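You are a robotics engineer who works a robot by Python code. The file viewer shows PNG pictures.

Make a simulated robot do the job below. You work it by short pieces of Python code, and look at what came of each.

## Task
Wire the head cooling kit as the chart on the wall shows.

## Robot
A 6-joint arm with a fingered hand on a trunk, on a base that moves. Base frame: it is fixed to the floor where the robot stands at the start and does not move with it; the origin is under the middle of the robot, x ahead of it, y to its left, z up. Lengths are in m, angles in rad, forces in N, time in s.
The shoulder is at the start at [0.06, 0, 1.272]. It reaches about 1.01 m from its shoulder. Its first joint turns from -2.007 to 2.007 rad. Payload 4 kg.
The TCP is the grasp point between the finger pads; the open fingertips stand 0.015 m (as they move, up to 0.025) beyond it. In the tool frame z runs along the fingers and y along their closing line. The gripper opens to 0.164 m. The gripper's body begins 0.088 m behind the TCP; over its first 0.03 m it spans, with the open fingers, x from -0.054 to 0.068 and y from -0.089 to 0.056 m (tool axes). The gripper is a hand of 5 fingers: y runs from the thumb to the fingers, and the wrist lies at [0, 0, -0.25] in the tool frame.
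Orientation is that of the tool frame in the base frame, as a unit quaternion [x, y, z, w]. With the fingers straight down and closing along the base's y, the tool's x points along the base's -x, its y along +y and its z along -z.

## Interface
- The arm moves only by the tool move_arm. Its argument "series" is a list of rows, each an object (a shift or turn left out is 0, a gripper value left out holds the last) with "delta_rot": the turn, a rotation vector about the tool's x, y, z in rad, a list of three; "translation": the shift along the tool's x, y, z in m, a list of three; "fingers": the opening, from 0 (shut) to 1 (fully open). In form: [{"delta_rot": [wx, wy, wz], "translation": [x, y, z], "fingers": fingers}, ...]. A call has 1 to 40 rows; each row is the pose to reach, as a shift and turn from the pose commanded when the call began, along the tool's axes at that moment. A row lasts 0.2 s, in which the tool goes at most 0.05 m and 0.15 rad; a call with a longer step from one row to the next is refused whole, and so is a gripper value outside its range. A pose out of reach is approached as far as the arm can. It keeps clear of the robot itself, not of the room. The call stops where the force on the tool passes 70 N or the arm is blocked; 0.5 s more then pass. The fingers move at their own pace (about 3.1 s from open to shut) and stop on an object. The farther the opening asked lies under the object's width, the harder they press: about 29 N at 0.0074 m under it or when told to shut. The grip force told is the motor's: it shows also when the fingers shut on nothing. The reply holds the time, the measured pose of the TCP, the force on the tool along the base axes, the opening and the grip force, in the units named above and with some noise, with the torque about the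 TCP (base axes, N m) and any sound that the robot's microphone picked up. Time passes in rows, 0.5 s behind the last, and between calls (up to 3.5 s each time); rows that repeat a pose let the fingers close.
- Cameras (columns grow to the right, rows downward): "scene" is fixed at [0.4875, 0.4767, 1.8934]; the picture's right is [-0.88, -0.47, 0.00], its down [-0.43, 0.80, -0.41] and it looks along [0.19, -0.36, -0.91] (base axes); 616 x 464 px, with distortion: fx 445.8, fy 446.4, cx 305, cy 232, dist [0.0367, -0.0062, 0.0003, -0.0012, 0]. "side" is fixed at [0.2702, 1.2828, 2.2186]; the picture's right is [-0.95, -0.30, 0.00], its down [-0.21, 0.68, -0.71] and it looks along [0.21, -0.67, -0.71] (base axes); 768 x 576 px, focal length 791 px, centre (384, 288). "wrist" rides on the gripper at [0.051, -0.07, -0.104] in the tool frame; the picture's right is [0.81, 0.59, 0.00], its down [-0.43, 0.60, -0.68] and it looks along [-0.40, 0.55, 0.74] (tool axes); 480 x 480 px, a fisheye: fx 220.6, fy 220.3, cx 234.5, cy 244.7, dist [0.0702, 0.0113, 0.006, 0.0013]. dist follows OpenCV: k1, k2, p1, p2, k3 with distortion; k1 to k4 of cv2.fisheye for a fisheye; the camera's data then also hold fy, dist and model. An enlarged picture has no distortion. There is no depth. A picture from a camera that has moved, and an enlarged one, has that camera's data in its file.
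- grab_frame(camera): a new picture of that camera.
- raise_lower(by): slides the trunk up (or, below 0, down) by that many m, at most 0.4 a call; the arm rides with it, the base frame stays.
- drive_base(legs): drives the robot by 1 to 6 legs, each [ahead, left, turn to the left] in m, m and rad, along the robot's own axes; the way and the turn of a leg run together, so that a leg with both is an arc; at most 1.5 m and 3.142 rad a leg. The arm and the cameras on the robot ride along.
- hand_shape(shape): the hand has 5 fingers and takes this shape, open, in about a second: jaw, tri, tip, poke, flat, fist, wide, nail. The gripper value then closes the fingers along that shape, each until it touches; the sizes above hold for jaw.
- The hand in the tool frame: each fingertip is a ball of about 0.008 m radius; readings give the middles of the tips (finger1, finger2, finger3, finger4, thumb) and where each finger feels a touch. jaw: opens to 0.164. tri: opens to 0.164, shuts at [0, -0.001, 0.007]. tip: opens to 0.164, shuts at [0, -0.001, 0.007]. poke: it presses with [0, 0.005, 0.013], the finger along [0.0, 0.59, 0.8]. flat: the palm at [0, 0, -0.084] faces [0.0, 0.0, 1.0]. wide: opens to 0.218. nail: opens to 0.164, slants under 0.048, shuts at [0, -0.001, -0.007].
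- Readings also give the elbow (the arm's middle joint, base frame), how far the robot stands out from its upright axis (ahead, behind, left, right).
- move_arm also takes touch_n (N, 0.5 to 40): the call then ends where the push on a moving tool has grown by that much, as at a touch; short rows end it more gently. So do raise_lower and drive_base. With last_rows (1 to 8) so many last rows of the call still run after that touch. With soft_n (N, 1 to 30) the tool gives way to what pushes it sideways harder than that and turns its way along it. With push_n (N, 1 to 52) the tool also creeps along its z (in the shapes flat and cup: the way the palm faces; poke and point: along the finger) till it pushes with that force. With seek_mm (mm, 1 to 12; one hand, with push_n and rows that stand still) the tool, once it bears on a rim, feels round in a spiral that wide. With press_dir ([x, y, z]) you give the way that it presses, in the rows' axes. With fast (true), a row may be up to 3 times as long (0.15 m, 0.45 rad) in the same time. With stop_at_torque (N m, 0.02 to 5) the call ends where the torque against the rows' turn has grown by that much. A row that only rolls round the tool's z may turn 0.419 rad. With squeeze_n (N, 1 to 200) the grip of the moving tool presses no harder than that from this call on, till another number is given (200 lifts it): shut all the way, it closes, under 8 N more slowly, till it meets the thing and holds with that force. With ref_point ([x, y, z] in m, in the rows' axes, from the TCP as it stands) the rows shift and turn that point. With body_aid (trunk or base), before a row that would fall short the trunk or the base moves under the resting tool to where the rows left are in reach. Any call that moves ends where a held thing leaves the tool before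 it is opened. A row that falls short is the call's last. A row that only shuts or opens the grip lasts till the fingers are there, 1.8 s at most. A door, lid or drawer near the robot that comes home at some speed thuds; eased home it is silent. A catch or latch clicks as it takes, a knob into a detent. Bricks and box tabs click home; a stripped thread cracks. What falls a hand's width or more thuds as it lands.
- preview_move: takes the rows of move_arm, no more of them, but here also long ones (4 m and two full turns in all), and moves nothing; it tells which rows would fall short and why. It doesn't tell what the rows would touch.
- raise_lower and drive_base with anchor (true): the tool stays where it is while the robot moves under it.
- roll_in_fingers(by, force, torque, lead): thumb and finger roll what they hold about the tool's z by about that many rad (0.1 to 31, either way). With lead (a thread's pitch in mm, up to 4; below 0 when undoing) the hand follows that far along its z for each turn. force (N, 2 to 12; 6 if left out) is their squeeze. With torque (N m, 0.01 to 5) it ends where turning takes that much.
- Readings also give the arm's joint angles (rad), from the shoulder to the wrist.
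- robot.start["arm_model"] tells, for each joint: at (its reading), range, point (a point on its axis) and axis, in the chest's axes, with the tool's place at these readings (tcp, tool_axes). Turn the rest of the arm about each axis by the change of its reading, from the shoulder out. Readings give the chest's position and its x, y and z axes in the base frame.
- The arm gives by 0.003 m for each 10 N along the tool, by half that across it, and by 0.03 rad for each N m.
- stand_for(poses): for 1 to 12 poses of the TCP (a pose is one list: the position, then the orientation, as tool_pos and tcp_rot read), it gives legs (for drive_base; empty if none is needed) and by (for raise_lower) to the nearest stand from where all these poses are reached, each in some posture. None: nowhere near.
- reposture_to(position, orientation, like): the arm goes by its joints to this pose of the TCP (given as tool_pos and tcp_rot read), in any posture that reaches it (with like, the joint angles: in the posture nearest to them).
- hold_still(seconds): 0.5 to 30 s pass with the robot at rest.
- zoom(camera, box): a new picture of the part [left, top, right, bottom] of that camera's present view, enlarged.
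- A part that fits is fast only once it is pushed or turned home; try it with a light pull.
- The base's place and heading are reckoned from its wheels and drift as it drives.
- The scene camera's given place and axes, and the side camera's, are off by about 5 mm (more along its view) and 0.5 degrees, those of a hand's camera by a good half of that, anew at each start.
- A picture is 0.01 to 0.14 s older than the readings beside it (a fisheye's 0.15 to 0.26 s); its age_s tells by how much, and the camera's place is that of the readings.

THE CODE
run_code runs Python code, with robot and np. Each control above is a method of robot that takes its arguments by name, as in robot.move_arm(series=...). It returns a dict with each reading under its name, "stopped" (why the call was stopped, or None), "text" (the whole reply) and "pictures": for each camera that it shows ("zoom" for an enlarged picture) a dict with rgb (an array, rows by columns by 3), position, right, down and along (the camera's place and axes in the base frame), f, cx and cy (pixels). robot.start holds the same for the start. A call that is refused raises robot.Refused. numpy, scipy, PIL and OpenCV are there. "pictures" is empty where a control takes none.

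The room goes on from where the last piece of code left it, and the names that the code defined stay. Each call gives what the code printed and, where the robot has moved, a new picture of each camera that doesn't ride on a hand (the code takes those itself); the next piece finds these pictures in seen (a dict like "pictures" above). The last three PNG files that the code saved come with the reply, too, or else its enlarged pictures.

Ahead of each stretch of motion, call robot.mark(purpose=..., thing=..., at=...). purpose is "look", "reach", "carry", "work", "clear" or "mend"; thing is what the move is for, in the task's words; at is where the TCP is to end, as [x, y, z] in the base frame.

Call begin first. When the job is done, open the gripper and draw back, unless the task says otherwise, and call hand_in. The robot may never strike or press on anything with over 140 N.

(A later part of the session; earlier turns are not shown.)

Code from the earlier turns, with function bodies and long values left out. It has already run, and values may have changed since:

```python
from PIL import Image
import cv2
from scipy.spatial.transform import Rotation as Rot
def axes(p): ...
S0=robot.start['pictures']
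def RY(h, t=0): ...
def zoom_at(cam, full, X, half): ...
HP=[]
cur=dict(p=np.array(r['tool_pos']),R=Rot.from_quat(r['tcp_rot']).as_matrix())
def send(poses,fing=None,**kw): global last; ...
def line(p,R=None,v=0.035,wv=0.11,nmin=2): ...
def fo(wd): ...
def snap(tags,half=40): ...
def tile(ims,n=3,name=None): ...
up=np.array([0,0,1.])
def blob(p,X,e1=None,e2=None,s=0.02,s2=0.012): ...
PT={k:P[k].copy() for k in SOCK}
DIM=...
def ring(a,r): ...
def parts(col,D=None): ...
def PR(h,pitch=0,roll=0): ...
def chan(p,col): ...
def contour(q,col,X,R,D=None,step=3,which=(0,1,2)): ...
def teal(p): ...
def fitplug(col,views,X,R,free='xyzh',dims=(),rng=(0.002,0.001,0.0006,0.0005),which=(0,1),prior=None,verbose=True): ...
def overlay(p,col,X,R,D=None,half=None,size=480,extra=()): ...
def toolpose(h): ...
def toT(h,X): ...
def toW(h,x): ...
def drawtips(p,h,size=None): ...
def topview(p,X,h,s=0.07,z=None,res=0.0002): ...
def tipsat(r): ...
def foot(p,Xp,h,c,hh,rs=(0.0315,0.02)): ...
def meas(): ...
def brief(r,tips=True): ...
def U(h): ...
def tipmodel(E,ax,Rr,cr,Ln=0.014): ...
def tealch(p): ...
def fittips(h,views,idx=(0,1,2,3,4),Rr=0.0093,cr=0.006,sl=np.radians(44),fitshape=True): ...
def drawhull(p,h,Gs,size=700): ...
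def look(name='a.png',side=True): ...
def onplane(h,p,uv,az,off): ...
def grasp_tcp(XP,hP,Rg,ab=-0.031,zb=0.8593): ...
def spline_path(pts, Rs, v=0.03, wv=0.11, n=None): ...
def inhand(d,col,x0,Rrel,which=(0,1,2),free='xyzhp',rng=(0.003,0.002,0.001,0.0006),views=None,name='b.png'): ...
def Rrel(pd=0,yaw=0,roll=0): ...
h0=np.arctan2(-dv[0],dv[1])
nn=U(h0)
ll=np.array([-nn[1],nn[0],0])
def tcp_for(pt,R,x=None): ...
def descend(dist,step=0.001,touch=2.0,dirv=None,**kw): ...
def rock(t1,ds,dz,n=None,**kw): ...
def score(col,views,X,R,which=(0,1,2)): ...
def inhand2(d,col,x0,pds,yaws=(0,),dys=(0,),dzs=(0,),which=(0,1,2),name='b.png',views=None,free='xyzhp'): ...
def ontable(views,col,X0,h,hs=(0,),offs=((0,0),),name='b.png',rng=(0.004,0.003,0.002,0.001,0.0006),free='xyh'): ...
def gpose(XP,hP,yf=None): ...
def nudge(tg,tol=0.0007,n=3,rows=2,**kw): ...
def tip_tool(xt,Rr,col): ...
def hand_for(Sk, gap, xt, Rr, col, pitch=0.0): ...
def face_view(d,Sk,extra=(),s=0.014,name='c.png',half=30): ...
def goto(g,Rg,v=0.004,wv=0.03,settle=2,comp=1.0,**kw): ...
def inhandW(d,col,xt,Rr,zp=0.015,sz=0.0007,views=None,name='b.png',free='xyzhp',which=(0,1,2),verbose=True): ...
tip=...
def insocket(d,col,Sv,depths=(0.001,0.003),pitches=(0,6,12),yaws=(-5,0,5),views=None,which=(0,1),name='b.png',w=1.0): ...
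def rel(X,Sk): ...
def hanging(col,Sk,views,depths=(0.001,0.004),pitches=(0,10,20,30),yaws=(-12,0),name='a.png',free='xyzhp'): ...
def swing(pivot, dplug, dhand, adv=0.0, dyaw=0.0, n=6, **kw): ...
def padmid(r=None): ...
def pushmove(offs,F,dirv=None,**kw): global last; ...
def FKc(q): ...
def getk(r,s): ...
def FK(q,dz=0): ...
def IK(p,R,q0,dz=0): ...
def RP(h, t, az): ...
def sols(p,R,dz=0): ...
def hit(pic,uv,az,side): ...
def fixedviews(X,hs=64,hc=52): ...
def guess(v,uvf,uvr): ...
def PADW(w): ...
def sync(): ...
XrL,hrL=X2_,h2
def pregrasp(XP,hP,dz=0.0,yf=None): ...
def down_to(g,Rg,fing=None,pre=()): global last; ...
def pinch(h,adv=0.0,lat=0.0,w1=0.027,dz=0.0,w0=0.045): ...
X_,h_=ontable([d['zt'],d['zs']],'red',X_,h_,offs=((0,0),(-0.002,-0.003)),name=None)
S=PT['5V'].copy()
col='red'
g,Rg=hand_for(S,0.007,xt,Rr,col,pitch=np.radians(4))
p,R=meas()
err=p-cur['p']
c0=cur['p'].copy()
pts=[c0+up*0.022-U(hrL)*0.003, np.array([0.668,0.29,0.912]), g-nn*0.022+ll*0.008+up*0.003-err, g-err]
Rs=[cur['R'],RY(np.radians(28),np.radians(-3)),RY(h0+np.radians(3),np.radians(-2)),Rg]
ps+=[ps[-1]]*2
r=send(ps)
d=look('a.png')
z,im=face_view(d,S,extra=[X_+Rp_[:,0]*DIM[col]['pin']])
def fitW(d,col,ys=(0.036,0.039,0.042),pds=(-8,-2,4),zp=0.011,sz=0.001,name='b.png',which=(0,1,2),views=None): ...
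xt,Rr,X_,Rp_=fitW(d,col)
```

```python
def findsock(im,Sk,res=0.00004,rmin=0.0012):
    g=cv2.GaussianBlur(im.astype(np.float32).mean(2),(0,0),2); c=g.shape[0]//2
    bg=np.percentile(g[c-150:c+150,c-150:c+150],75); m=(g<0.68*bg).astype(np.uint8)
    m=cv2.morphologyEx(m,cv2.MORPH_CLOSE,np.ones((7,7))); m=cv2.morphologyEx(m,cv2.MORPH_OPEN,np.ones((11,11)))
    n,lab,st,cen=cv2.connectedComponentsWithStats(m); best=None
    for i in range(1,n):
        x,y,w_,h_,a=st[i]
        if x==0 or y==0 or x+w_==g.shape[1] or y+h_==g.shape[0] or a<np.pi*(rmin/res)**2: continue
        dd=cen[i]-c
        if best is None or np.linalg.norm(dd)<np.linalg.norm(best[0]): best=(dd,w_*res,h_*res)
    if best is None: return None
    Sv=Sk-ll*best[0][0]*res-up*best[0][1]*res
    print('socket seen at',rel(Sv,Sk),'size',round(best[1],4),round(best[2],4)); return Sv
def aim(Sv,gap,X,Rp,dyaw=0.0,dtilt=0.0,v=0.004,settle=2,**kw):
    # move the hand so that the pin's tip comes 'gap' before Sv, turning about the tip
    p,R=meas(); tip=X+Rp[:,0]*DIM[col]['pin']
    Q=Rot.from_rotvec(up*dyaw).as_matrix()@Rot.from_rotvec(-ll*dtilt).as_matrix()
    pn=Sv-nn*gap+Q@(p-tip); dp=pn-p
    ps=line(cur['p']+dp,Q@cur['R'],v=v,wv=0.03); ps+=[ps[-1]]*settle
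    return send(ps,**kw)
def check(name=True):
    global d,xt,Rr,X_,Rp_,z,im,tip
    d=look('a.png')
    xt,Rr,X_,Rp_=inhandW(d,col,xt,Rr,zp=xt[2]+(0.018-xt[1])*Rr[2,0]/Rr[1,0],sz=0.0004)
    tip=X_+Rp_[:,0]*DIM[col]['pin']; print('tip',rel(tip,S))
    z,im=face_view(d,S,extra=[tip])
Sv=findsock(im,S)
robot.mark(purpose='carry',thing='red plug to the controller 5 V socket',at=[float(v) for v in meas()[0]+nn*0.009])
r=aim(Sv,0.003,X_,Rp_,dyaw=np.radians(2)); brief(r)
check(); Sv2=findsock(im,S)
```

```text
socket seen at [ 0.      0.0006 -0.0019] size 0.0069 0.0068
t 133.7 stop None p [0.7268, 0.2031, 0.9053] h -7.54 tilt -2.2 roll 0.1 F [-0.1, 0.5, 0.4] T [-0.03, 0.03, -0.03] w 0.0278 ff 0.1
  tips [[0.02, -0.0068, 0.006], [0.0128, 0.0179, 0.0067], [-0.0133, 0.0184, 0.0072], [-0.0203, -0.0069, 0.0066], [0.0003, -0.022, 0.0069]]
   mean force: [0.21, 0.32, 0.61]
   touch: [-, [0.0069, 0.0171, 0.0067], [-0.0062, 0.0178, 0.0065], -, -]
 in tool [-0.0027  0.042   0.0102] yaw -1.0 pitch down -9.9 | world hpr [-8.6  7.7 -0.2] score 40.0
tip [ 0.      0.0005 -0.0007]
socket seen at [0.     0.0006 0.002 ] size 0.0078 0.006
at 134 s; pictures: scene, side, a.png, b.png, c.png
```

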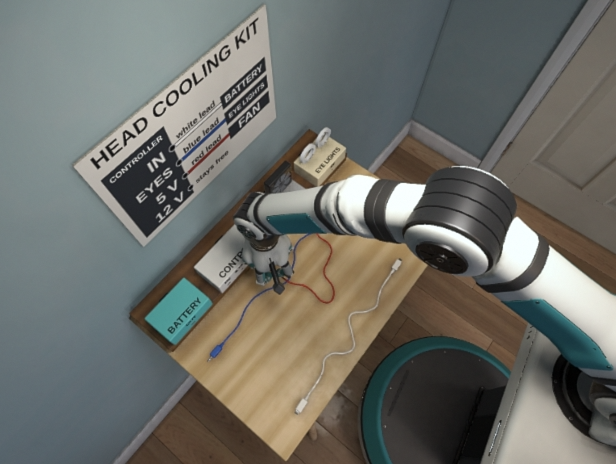

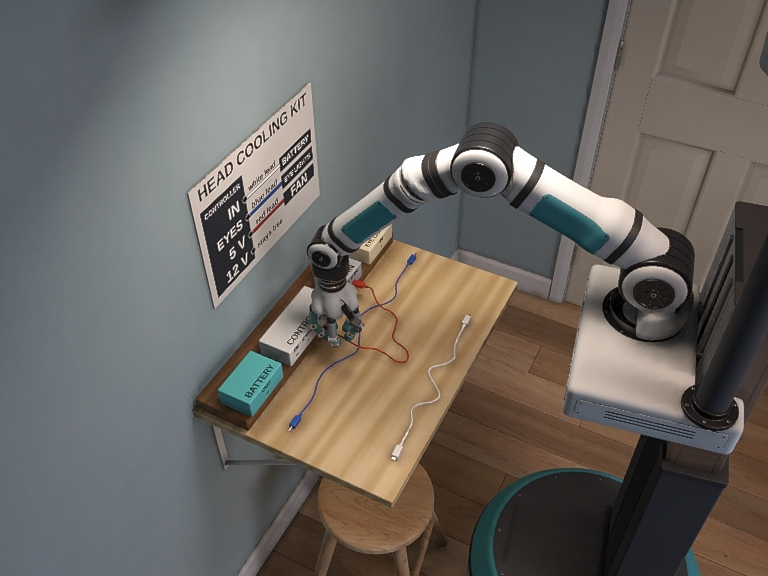

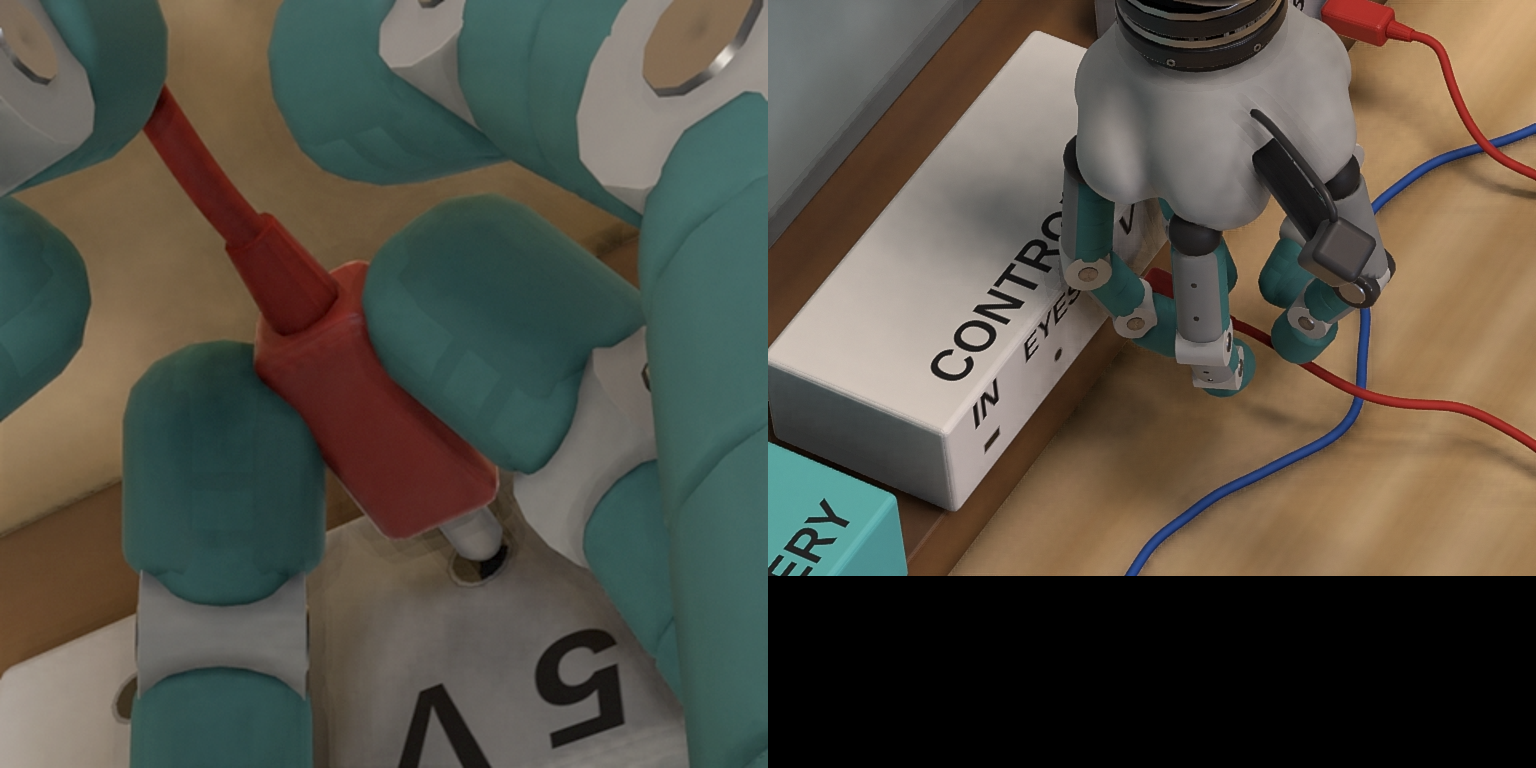

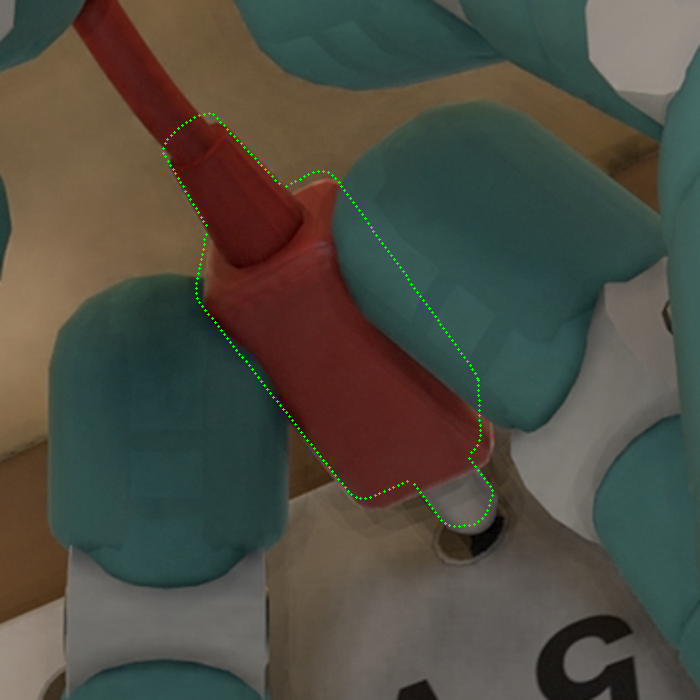

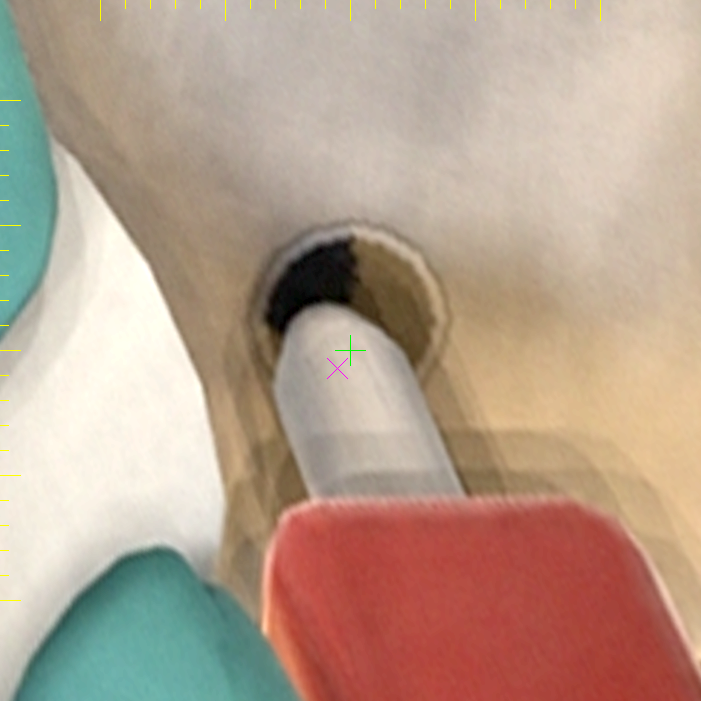

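```python
for hp in HP[-7:]:
    p,R=toolpose(hp)
    for k in ('w','zt'):
        if k in hp:
            q=hp[k]; print(k,np.round((np.array(q['position'])-p)@R,4),np.round(np.array(q['along'])@R,4),q.get('age_s'),q.get('cx'),q.get('cy'))
r=robot.grab_frame(camera='wrist'); print(r['text'])
```

```text
w [ 0.0519 -0.0691 -0.1036] [-0.3987  0.5475  0.7358] 0.198 234.5 244.7
zt [ 0.0519 -0.0691 -0.1036] [-0.3987  0.5475  0.7358] 0.198 162.1 233.4
w [ 0.0524 -0.07   -0.1019] [-0.4006  0.5499  0.7329] 0.172 234.5 244.7
zt [ 0.0524 -0.07   -0.1019] [-0.4006  0.5499  0.7329] 0.172 157.4 224.2
w [ 0.0521 -0.0705 -0.1034] [-0.3981  0.5477  0.736 ] 0.177 234.5 244.7
zt [ 0.0521 -0.0705 -0.1034] [-0.3981  0.5477  0.736 ] 0.177 157.4 224.2
w [ 0.0493 -0.0703 -0.1038] [-0.399   0.5489  0.7345] 0.196 234.5 244.7
zt [ 0.0493 -0.0703 -0.1038] [-0.399   0.5489  0.7345] 0.196 143.6 238.5
w [ 0.0521 -0.0694 -0.1034] [-0.4016  0.5492  0.733 ] 0.191 234.5 244.7
zt [ 0.0521 -0.0694 -0.1034] [-0.4016  0.5492  0.733 ] 0.191 157.4 233.7
w [ 0.0521 -0.0713 -0.1022] [-0.3978  0.5464  0.7369] 0.198 234.5 244.7
zt [ 0.0521 -0.0713 -0.1022] [-0.3978  0.5464  0.7369] 0.198 152.5 214.5
w [ 0.0514 -0.0693 -0.1043] [-0.4014  0.5469  0.7348] 0.177 234.5 244.7
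zt [ 0.0514 -0.0693 -0.1043] [-0.4014  0.5469  0.7348] 0.177 152.8 238.2
taken
at 134 s; pictures: none, as the robot has not moved
```

```python
for i in range(3):
    q=robot.grab_frame(camera='wrist')['pictures']['wrist']; print(q['position'],q['along'],q['age_s'])
print(d['w']['position'])
# camera's place in the tool frame: mean over all pictures
E=[];AX=[]
for hp in HP:
    p,R=toolpose(hp); q=hp['w']; E.append((np.array(q['position'])-p)@R); AX.append(axes(q)@R)
E=np.array(E); print(np.median(E,0),E.std(0)); CAMT=np.median(E,0); A_=np.mean(AX,0); u_,_,v_=np.linalg.svd(A_); CAMA=u_@v_; print(CAMA)
```

```text
[0.6688 0.2624 1.0123] [ 0.4613 -0.4647 -0.7559] 0.177
[0.6688 0.2624 1.0123] [ 0.4613 -0.4647 -0.7559] 0.177
[0.6688 0.2624 1.0123] [ 0.4613 -0.4647 -0.7559] 0.177
[0.6688 0.2624 1.0123]
[ 0.0514 -0.0703 -0.1028] [0.0011 0.0009 0.0009]
[[ 0.8091  0.5877  0.0001]
 [-0.4323  0.5954 -0.6772]
 [-0.398   0.5478  0.7358]]
at 134 s; pictures: none, as the robot has not moved
```

```python
def look(name='a.png',side=True):
    d,o=snap([]); q=d['w']; q['pose']=len(HP)-1
    d['rd0']=dict(d['rd']); A=axes(q); u_,_,v_=np.linalg.svd(A); R=(u_@v_).T@CAMA
    d['rd']['R']=R; d['rd']['p']=np.array(q['position'])-R@CAMT
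    zt=zoom_at('wrist',d['w'],toW(d,[0,0.026,0.008]),52); zt['pose']=len(HP)-1
    zs=zoom_at('side',S0['side'],toW(d,[0,0.025,-0.005]),64)
    d['zt']=zt; d['zs']=zs
    big=np.array(Image.fromarray(zt['rgb']).resize((768,768),Image.BICUBIC)); big=(255*(big/255.)**0.75).astype(np.uint8)
    tile([big,zs['rgb']],2,name)
    return d
d=look('a.png'); print(d['rd']['p'],d['rd0']['p'])
xt,Rr,X_,Rp_=fitW(d,col,ys=(0.039,0.042),pds=(-8,-4),zp=0.0125)
tip=X_+Rp_[:,0]*DIM[col]['pin']
z,im=face_view(d,S,extra=[tip])
```

```text
[0.7276 0.2025 0.9069] [0.7268 0.2031 0.9053]
 score 54.9 in tool [-0.0013  0.0409  0.0101] yaw -1.5 pitch down -8.1 | world hpr [-9.2  5.9  0.1] tip [-0.0002  0.0012  0.0007]
 score 55.0 in tool [-0.0013  0.0409  0.0101] yaw -1.6 pitch down -8.0 | world hpr [-9.2  5.8  0. ] tip [-0.0002  0.0012  0.0007]
 score 55.0 in tool [-0.0013  0.0409  0.0101] yaw -1.5 pitch down -8.1 | world hpr [-9.2  5.9 -0. ] tip [-0.0002  0.0012  0.0007]
at 134 s; pictures: a.png, b.png, c.png
```

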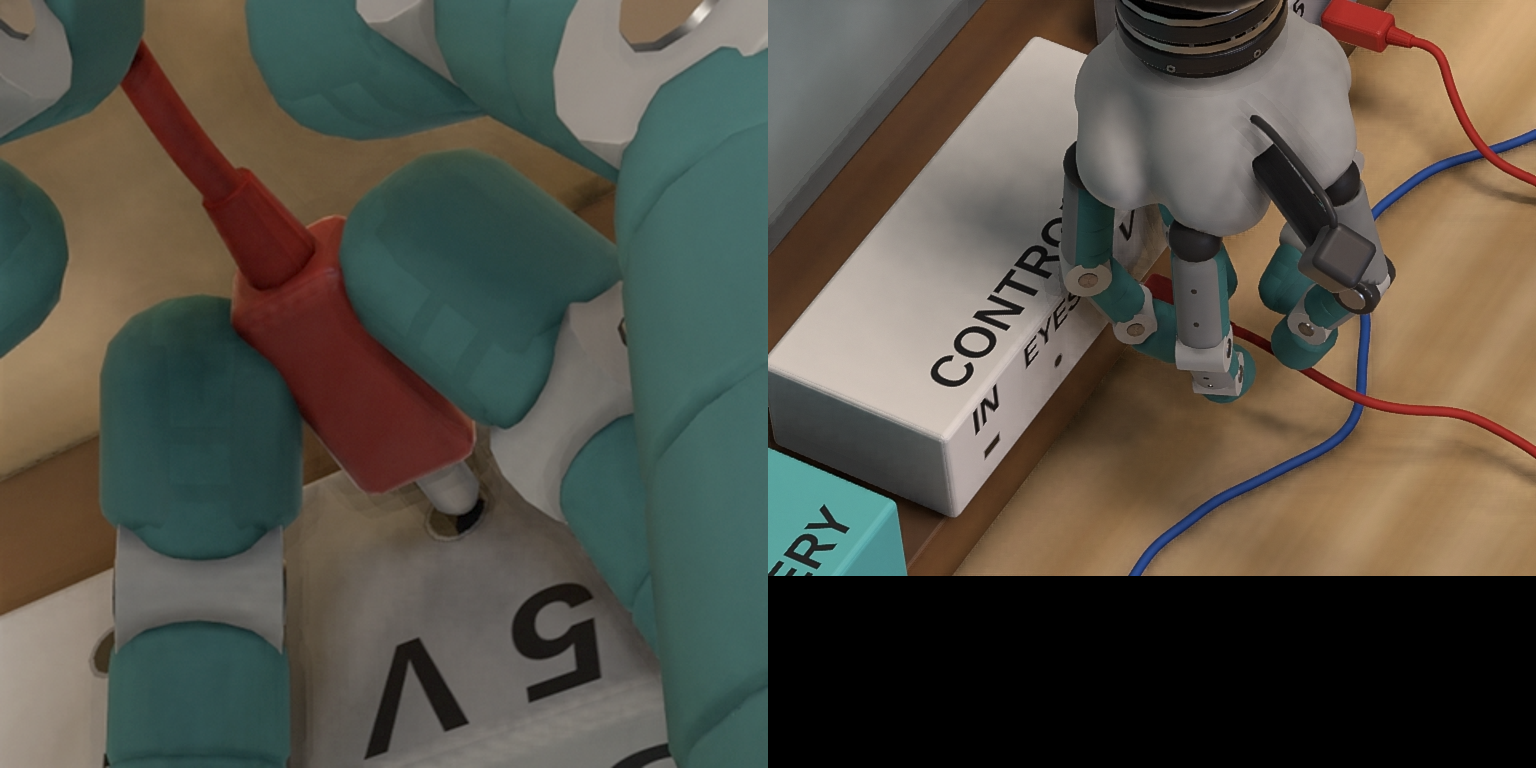

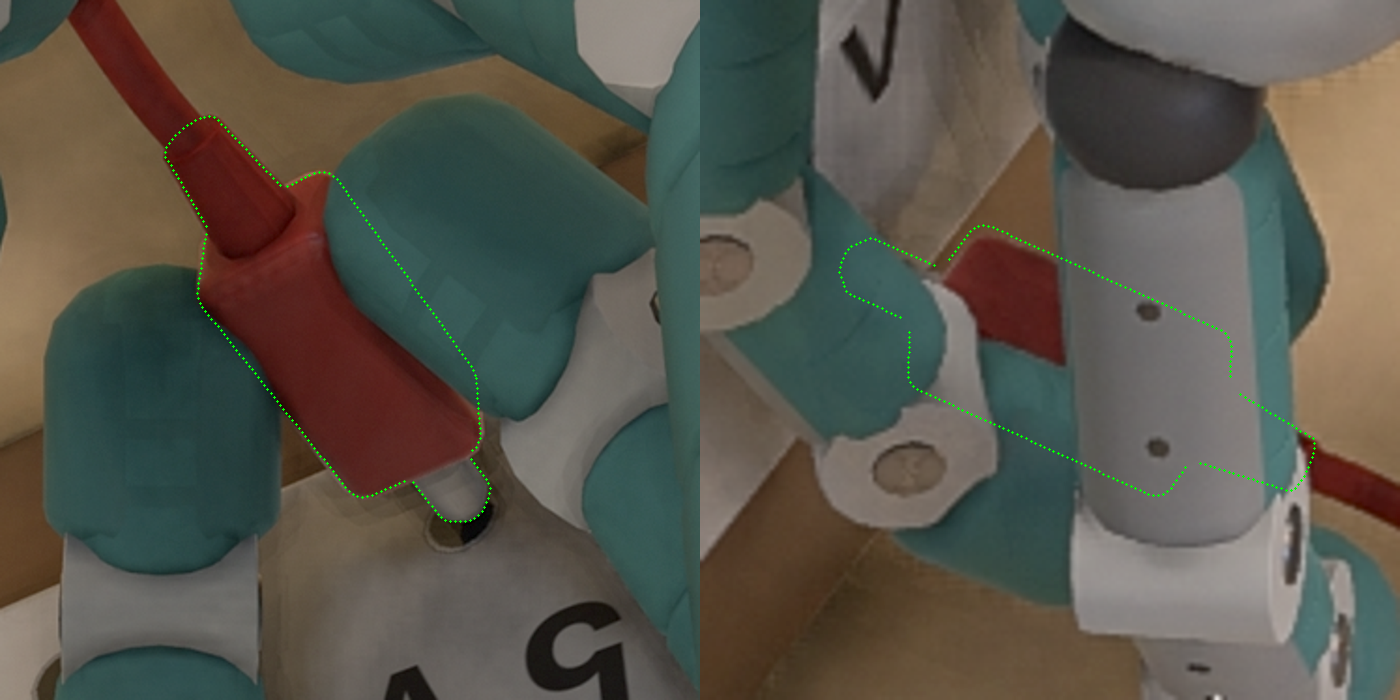

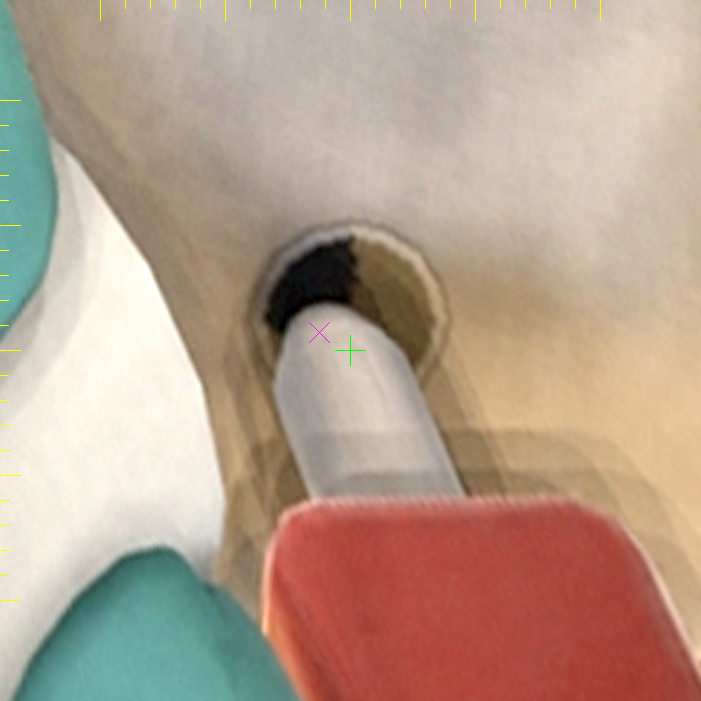

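```python
def enter(dl,dz,dist=0.009,touch=3.0):
    c0=cur['p']+ll*dl+up*dz; R0=cur['R'].copy(); m0=meas()[0]; p0=cur['p'].copy()
    ps=[(c0,R0)]+[(c0+nn*0.001*i,R0) for i in range(1,int(round(dist*1000))+1)]
    r=send(ps,touch_n=touch)
    if r['stopped']:
        cur['p']=c0+nn*((np.array(r['tool_pos'])-m0)@nn); cur['R']=R0
    print('advanced',rel(np.array(r['tool_pos']),m0))
    return r
robot.mark(purpose='work',thing='red plug into the controller 5 V socket',at=[float(v) for v in meas()[0]+nn*0.005])
r=enter(-0.0013,0.0); brief(r)
check()
```

```text
advanced [ 0.0023 -0.0016  0.0016]
t 135.7 stop stopped in row 7: the force on the tool changed by as much as was asked; the commanded pose now lies on the row's line, as far along as the tool got p [0.7288, 0.2011, 0.9069] h -7.7 tilt -2.11 roll 0.02 F [-1.9, 0.6, 0.0] T [0.03, 0.03, 0.01] w 0.0265 ff 0.0
  tips [[0.02, -0.0068, 0.006], [0.0113, 0.0168, 0.0051], [-0.0124, 0.0174, 0.0075], [-0.0203, -0.0069, 0.0066], [0.0003, -0.022, 0.0069]]
   touch: [-, [0.0059, 0.017, 0.0064], [-0.0078, 0.0174, 0.0076], -, -]
   stopped in row 7: the force on the tool changed by as much as was asked; the commanded pose now lies on the row's line, as far along as the tool got
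 in tool [-0.0022  0.0399  0.0106] yaw -0.6 pitch down -7.3 | world hpr [-8.4  5.1  0. ] score 48.4
tip [ 0.0016 -0.0009 -0.0013]
at 136 s; pictures: scene, side, a.png, b.png, c.png
```

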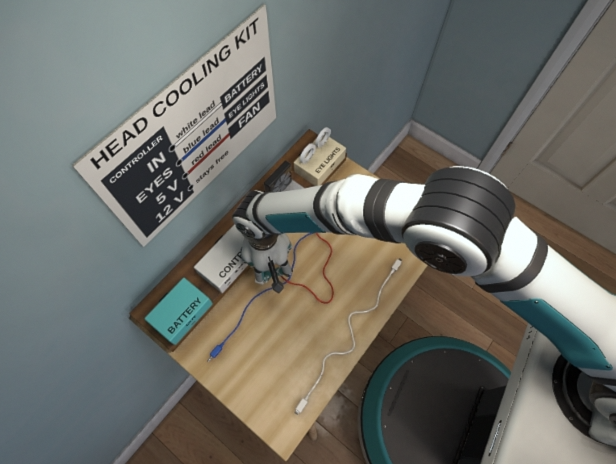

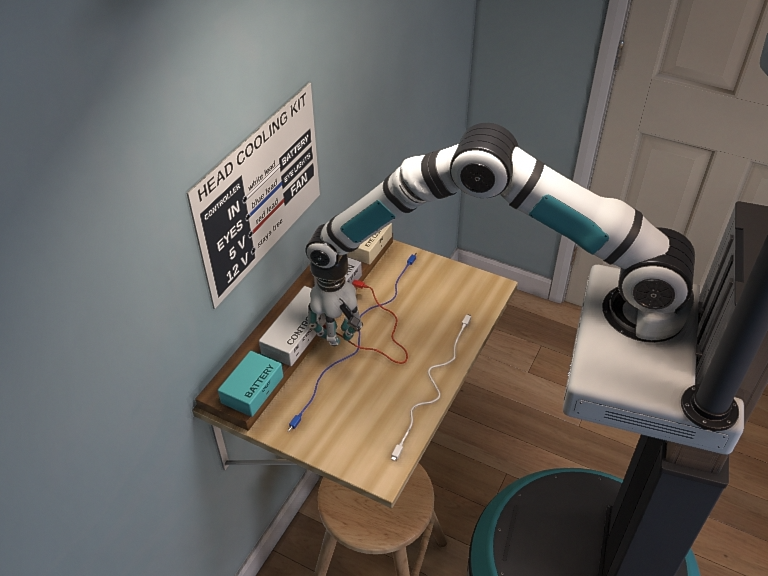

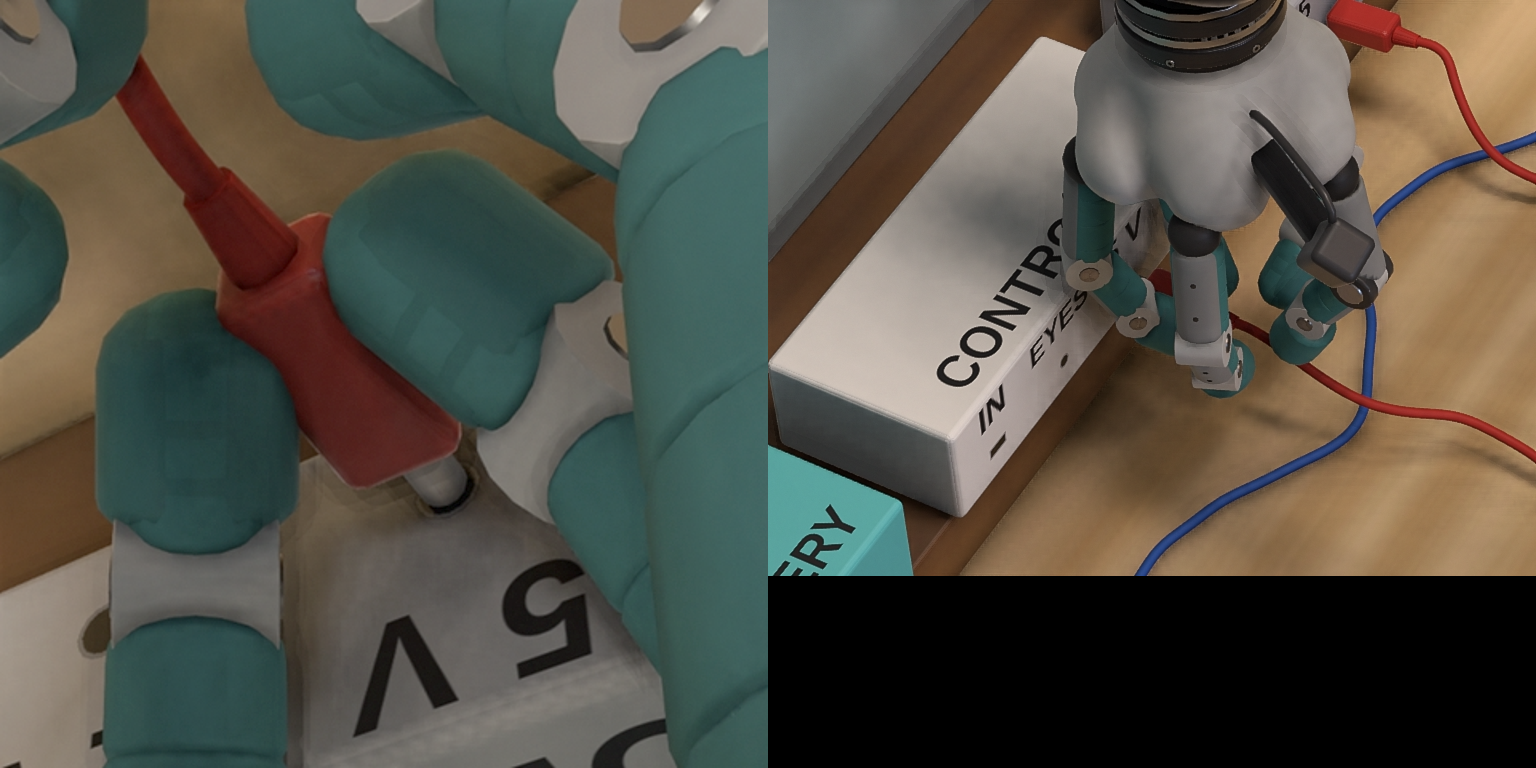

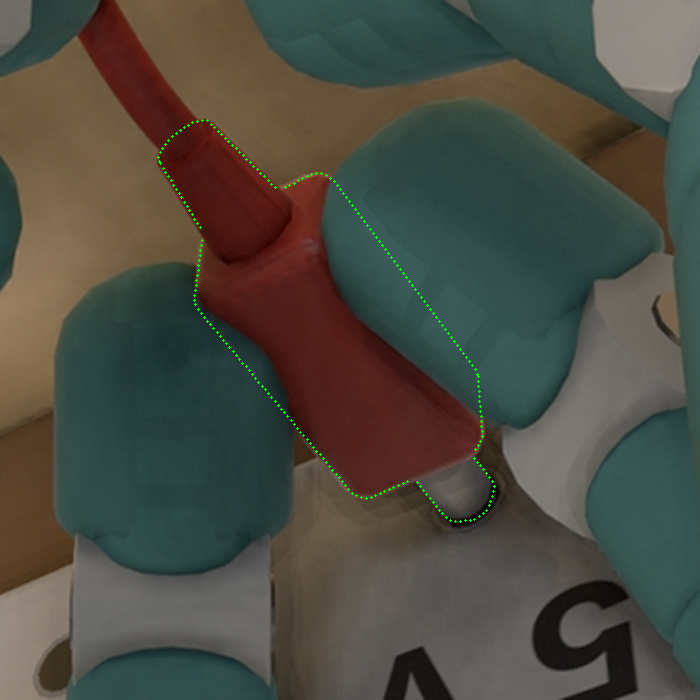

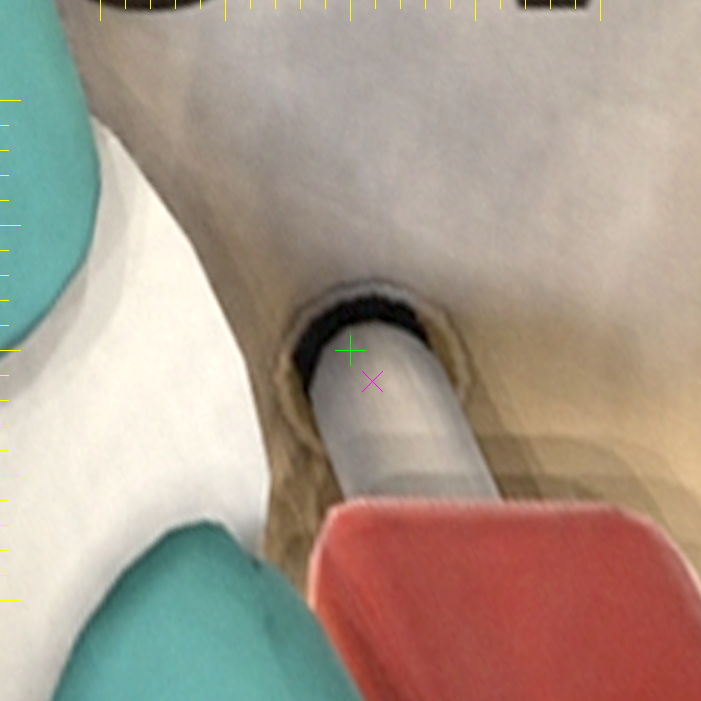

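```python
def tilt_in(dt,adv,n=5,extra=0.002,touch=3.0,dz=0.0,dl=0.0):
    p,R=meas(); tipw=d['rd']['p']+d['rd']['R']@tip_tool(xt,Rr,col); lever=d['rd']['p']-tipw
    c0=cur['p'].copy(); R0=cur['R'].copy(); ps=[]
    for i in range(1,n+1):
        s=i/n; Q=Rot.from_rotvec(-ll*dt*s).as_matrix()
        ps.append((c0+Q@lever-lever+nn*adv*s+(up*dz+ll*dl)*s,Q@R0))
    ps+=[(ps[-1][0]+nn*0.001*i,ps[-1][1]) for i in range(1,int(round(extra*1000))+1)]
    r=send(ps,touch_n=touch)
    print('moved',rel(np.array(r['tool_pos']),p))
    return r
r=tilt_in(np.radians(5),0.002,extra=0.004); brief(r)
check()
```

```text
moved [ 0.0021  0.0019 -0.0044]
t 138.0 stop stopped in row 9: the force on the tool changed by as much as was asked; the commanded pose now lies on the row's line, as far along as the tool got p [0.7312, 0.2026, 0.9025] h -7.79 tilt 3.1 roll -0.11 F [-3.0, 0.5, -0.7] T [0.02, 0.02, 0.02] w 0.0269 ff 0.1
  tips [[0.02, -0.0068, 0.006], [0.0129, 0.0166, 0.0064], [-0.0122, 0.0166, 0.006], [-0.0203, -0.0069, 0.0066], [0.0002, -0.0211, 0.0068]]
   touch: [-, [0.0067, 0.0168, 0.0056], [-0.0065, 0.0179, 0.0064], -, -]
   stopped in row 9: the force on the tool changed by as much as was asked; the commanded pose now lies on the row's line, as far along as the tool got
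 in tool [-0.0023  0.0394  0.0111] yaw -2.2 pitch down -5.9 | world hpr [-10.    9.    0.1] score 48.6
tip [ 0.0023 -0.0007 -0.0009]
at 138 s; pictures: scene, side, a.png, b.png, c.png
```

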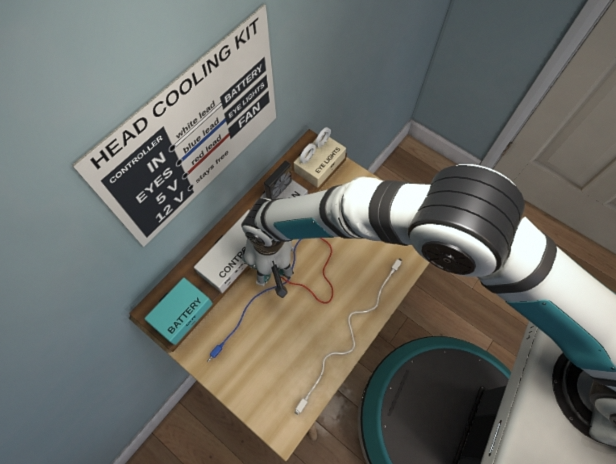

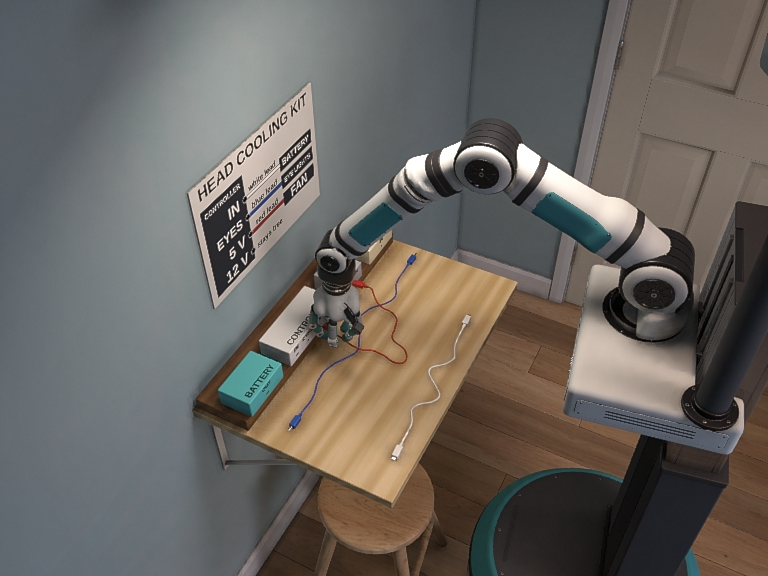

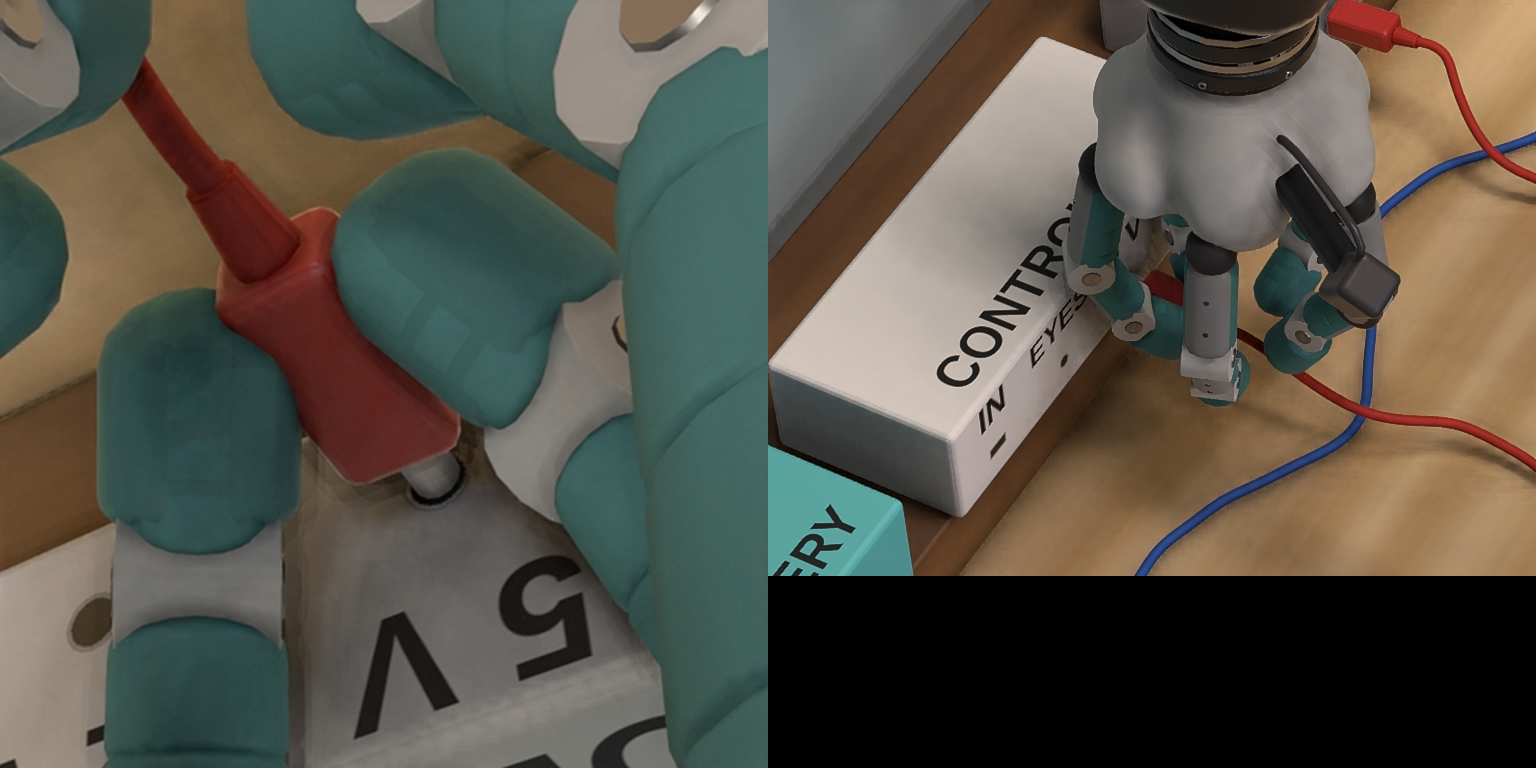

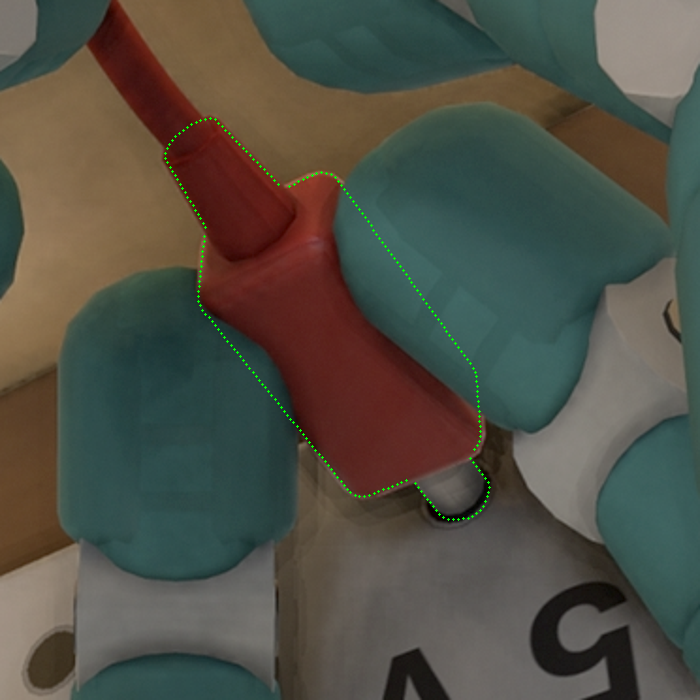

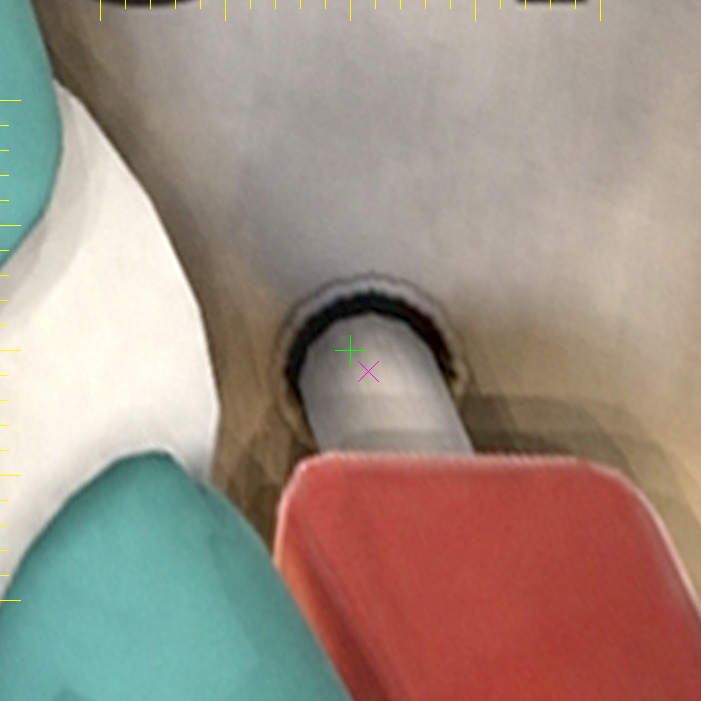

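```python
def regrip_back(zpad=-0.008,npad=-0.0345,w=0.040,tilt=10):
    p,R=meas(); err=(p+d['rd']['p'])/2-cur['p']; c0=cur['p'].copy(); R0=cur['R'].copy()
    Rg=RY(h0,np.radians(tilt)); lcur=(d['rd']['p']+d['rd']['R']@(xt-Rr[:,0]*0.027)-S)@ll
    g=S+nn*npad+up*zpad+ll*lcur-Rg@PADW(w)-err
    ps=[(c0-nn*0.001,R0),(c0-nn*0.004,R0),(c0-nn*0.0075,R0)]
    a=ps[-1][0]; rv=Rot.from_matrix(Rg@R0.T).as_rotvec()
    for s in (0.4,0.8,1,1,1): ps.append((a+(g-a)*s,Rot.from_rotvec(rv*s).as_matrix()@R0))
    print('shift',rel(g,c0))
    return send(ps,fing=[fo(x) for x in [0.0335,w]+[w]*6])
robot.mark(purpose='reach',thing='rear face of the red plug in the 5 V socket',at=[float(v) for v in meas()[0]-nn*0.014])
r=regrip_back(); brief(r); print(rel(padmid(),S))
d=look('a.png')
X3,R3=hanging('red',S,[d['zt']],depths=(0.001,0.003),pitches=(10,16,22),yaws=(0,),name='b.png')
z,im=face_view(d,S)
```

```text
shift [-0.0112 -0.0014 -0.0119]
t 139.8 stop None p [0.7196, 0.2017, 0.8907] h -10.09 tilt 9.85 roll -0.03 F [0.1, -0.1, 0.3] T [0.01, 0.02, -0.02] w 0.0411 ff 0.1
  tips [[0.0272, -0.008, 0.007], [0.0161, 0.0229, 0.0062], [-0.0172, 0.0234, 0.0075], [-0.0264, -0.0085, 0.0065], [0.0008, -0.0286, 0.0053]]
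   mean force: [-0.05, 0.08, 0.2]
[-0.0339 -0.0022 -0.0076]
score [np.float64(54.3), np.float64(54.2), np.float64(54.2)] yaw,pitch,roll [ 0.6 17.6 -0.2] face [-0.0074  0.0001 -0.0037] tip [ 0.0016  0.0002 -0.0008] rear [-0.0334 -0.0001 -0.0119]
at 140 s; pictures: scene, side, a.png, b.png, c.png
```

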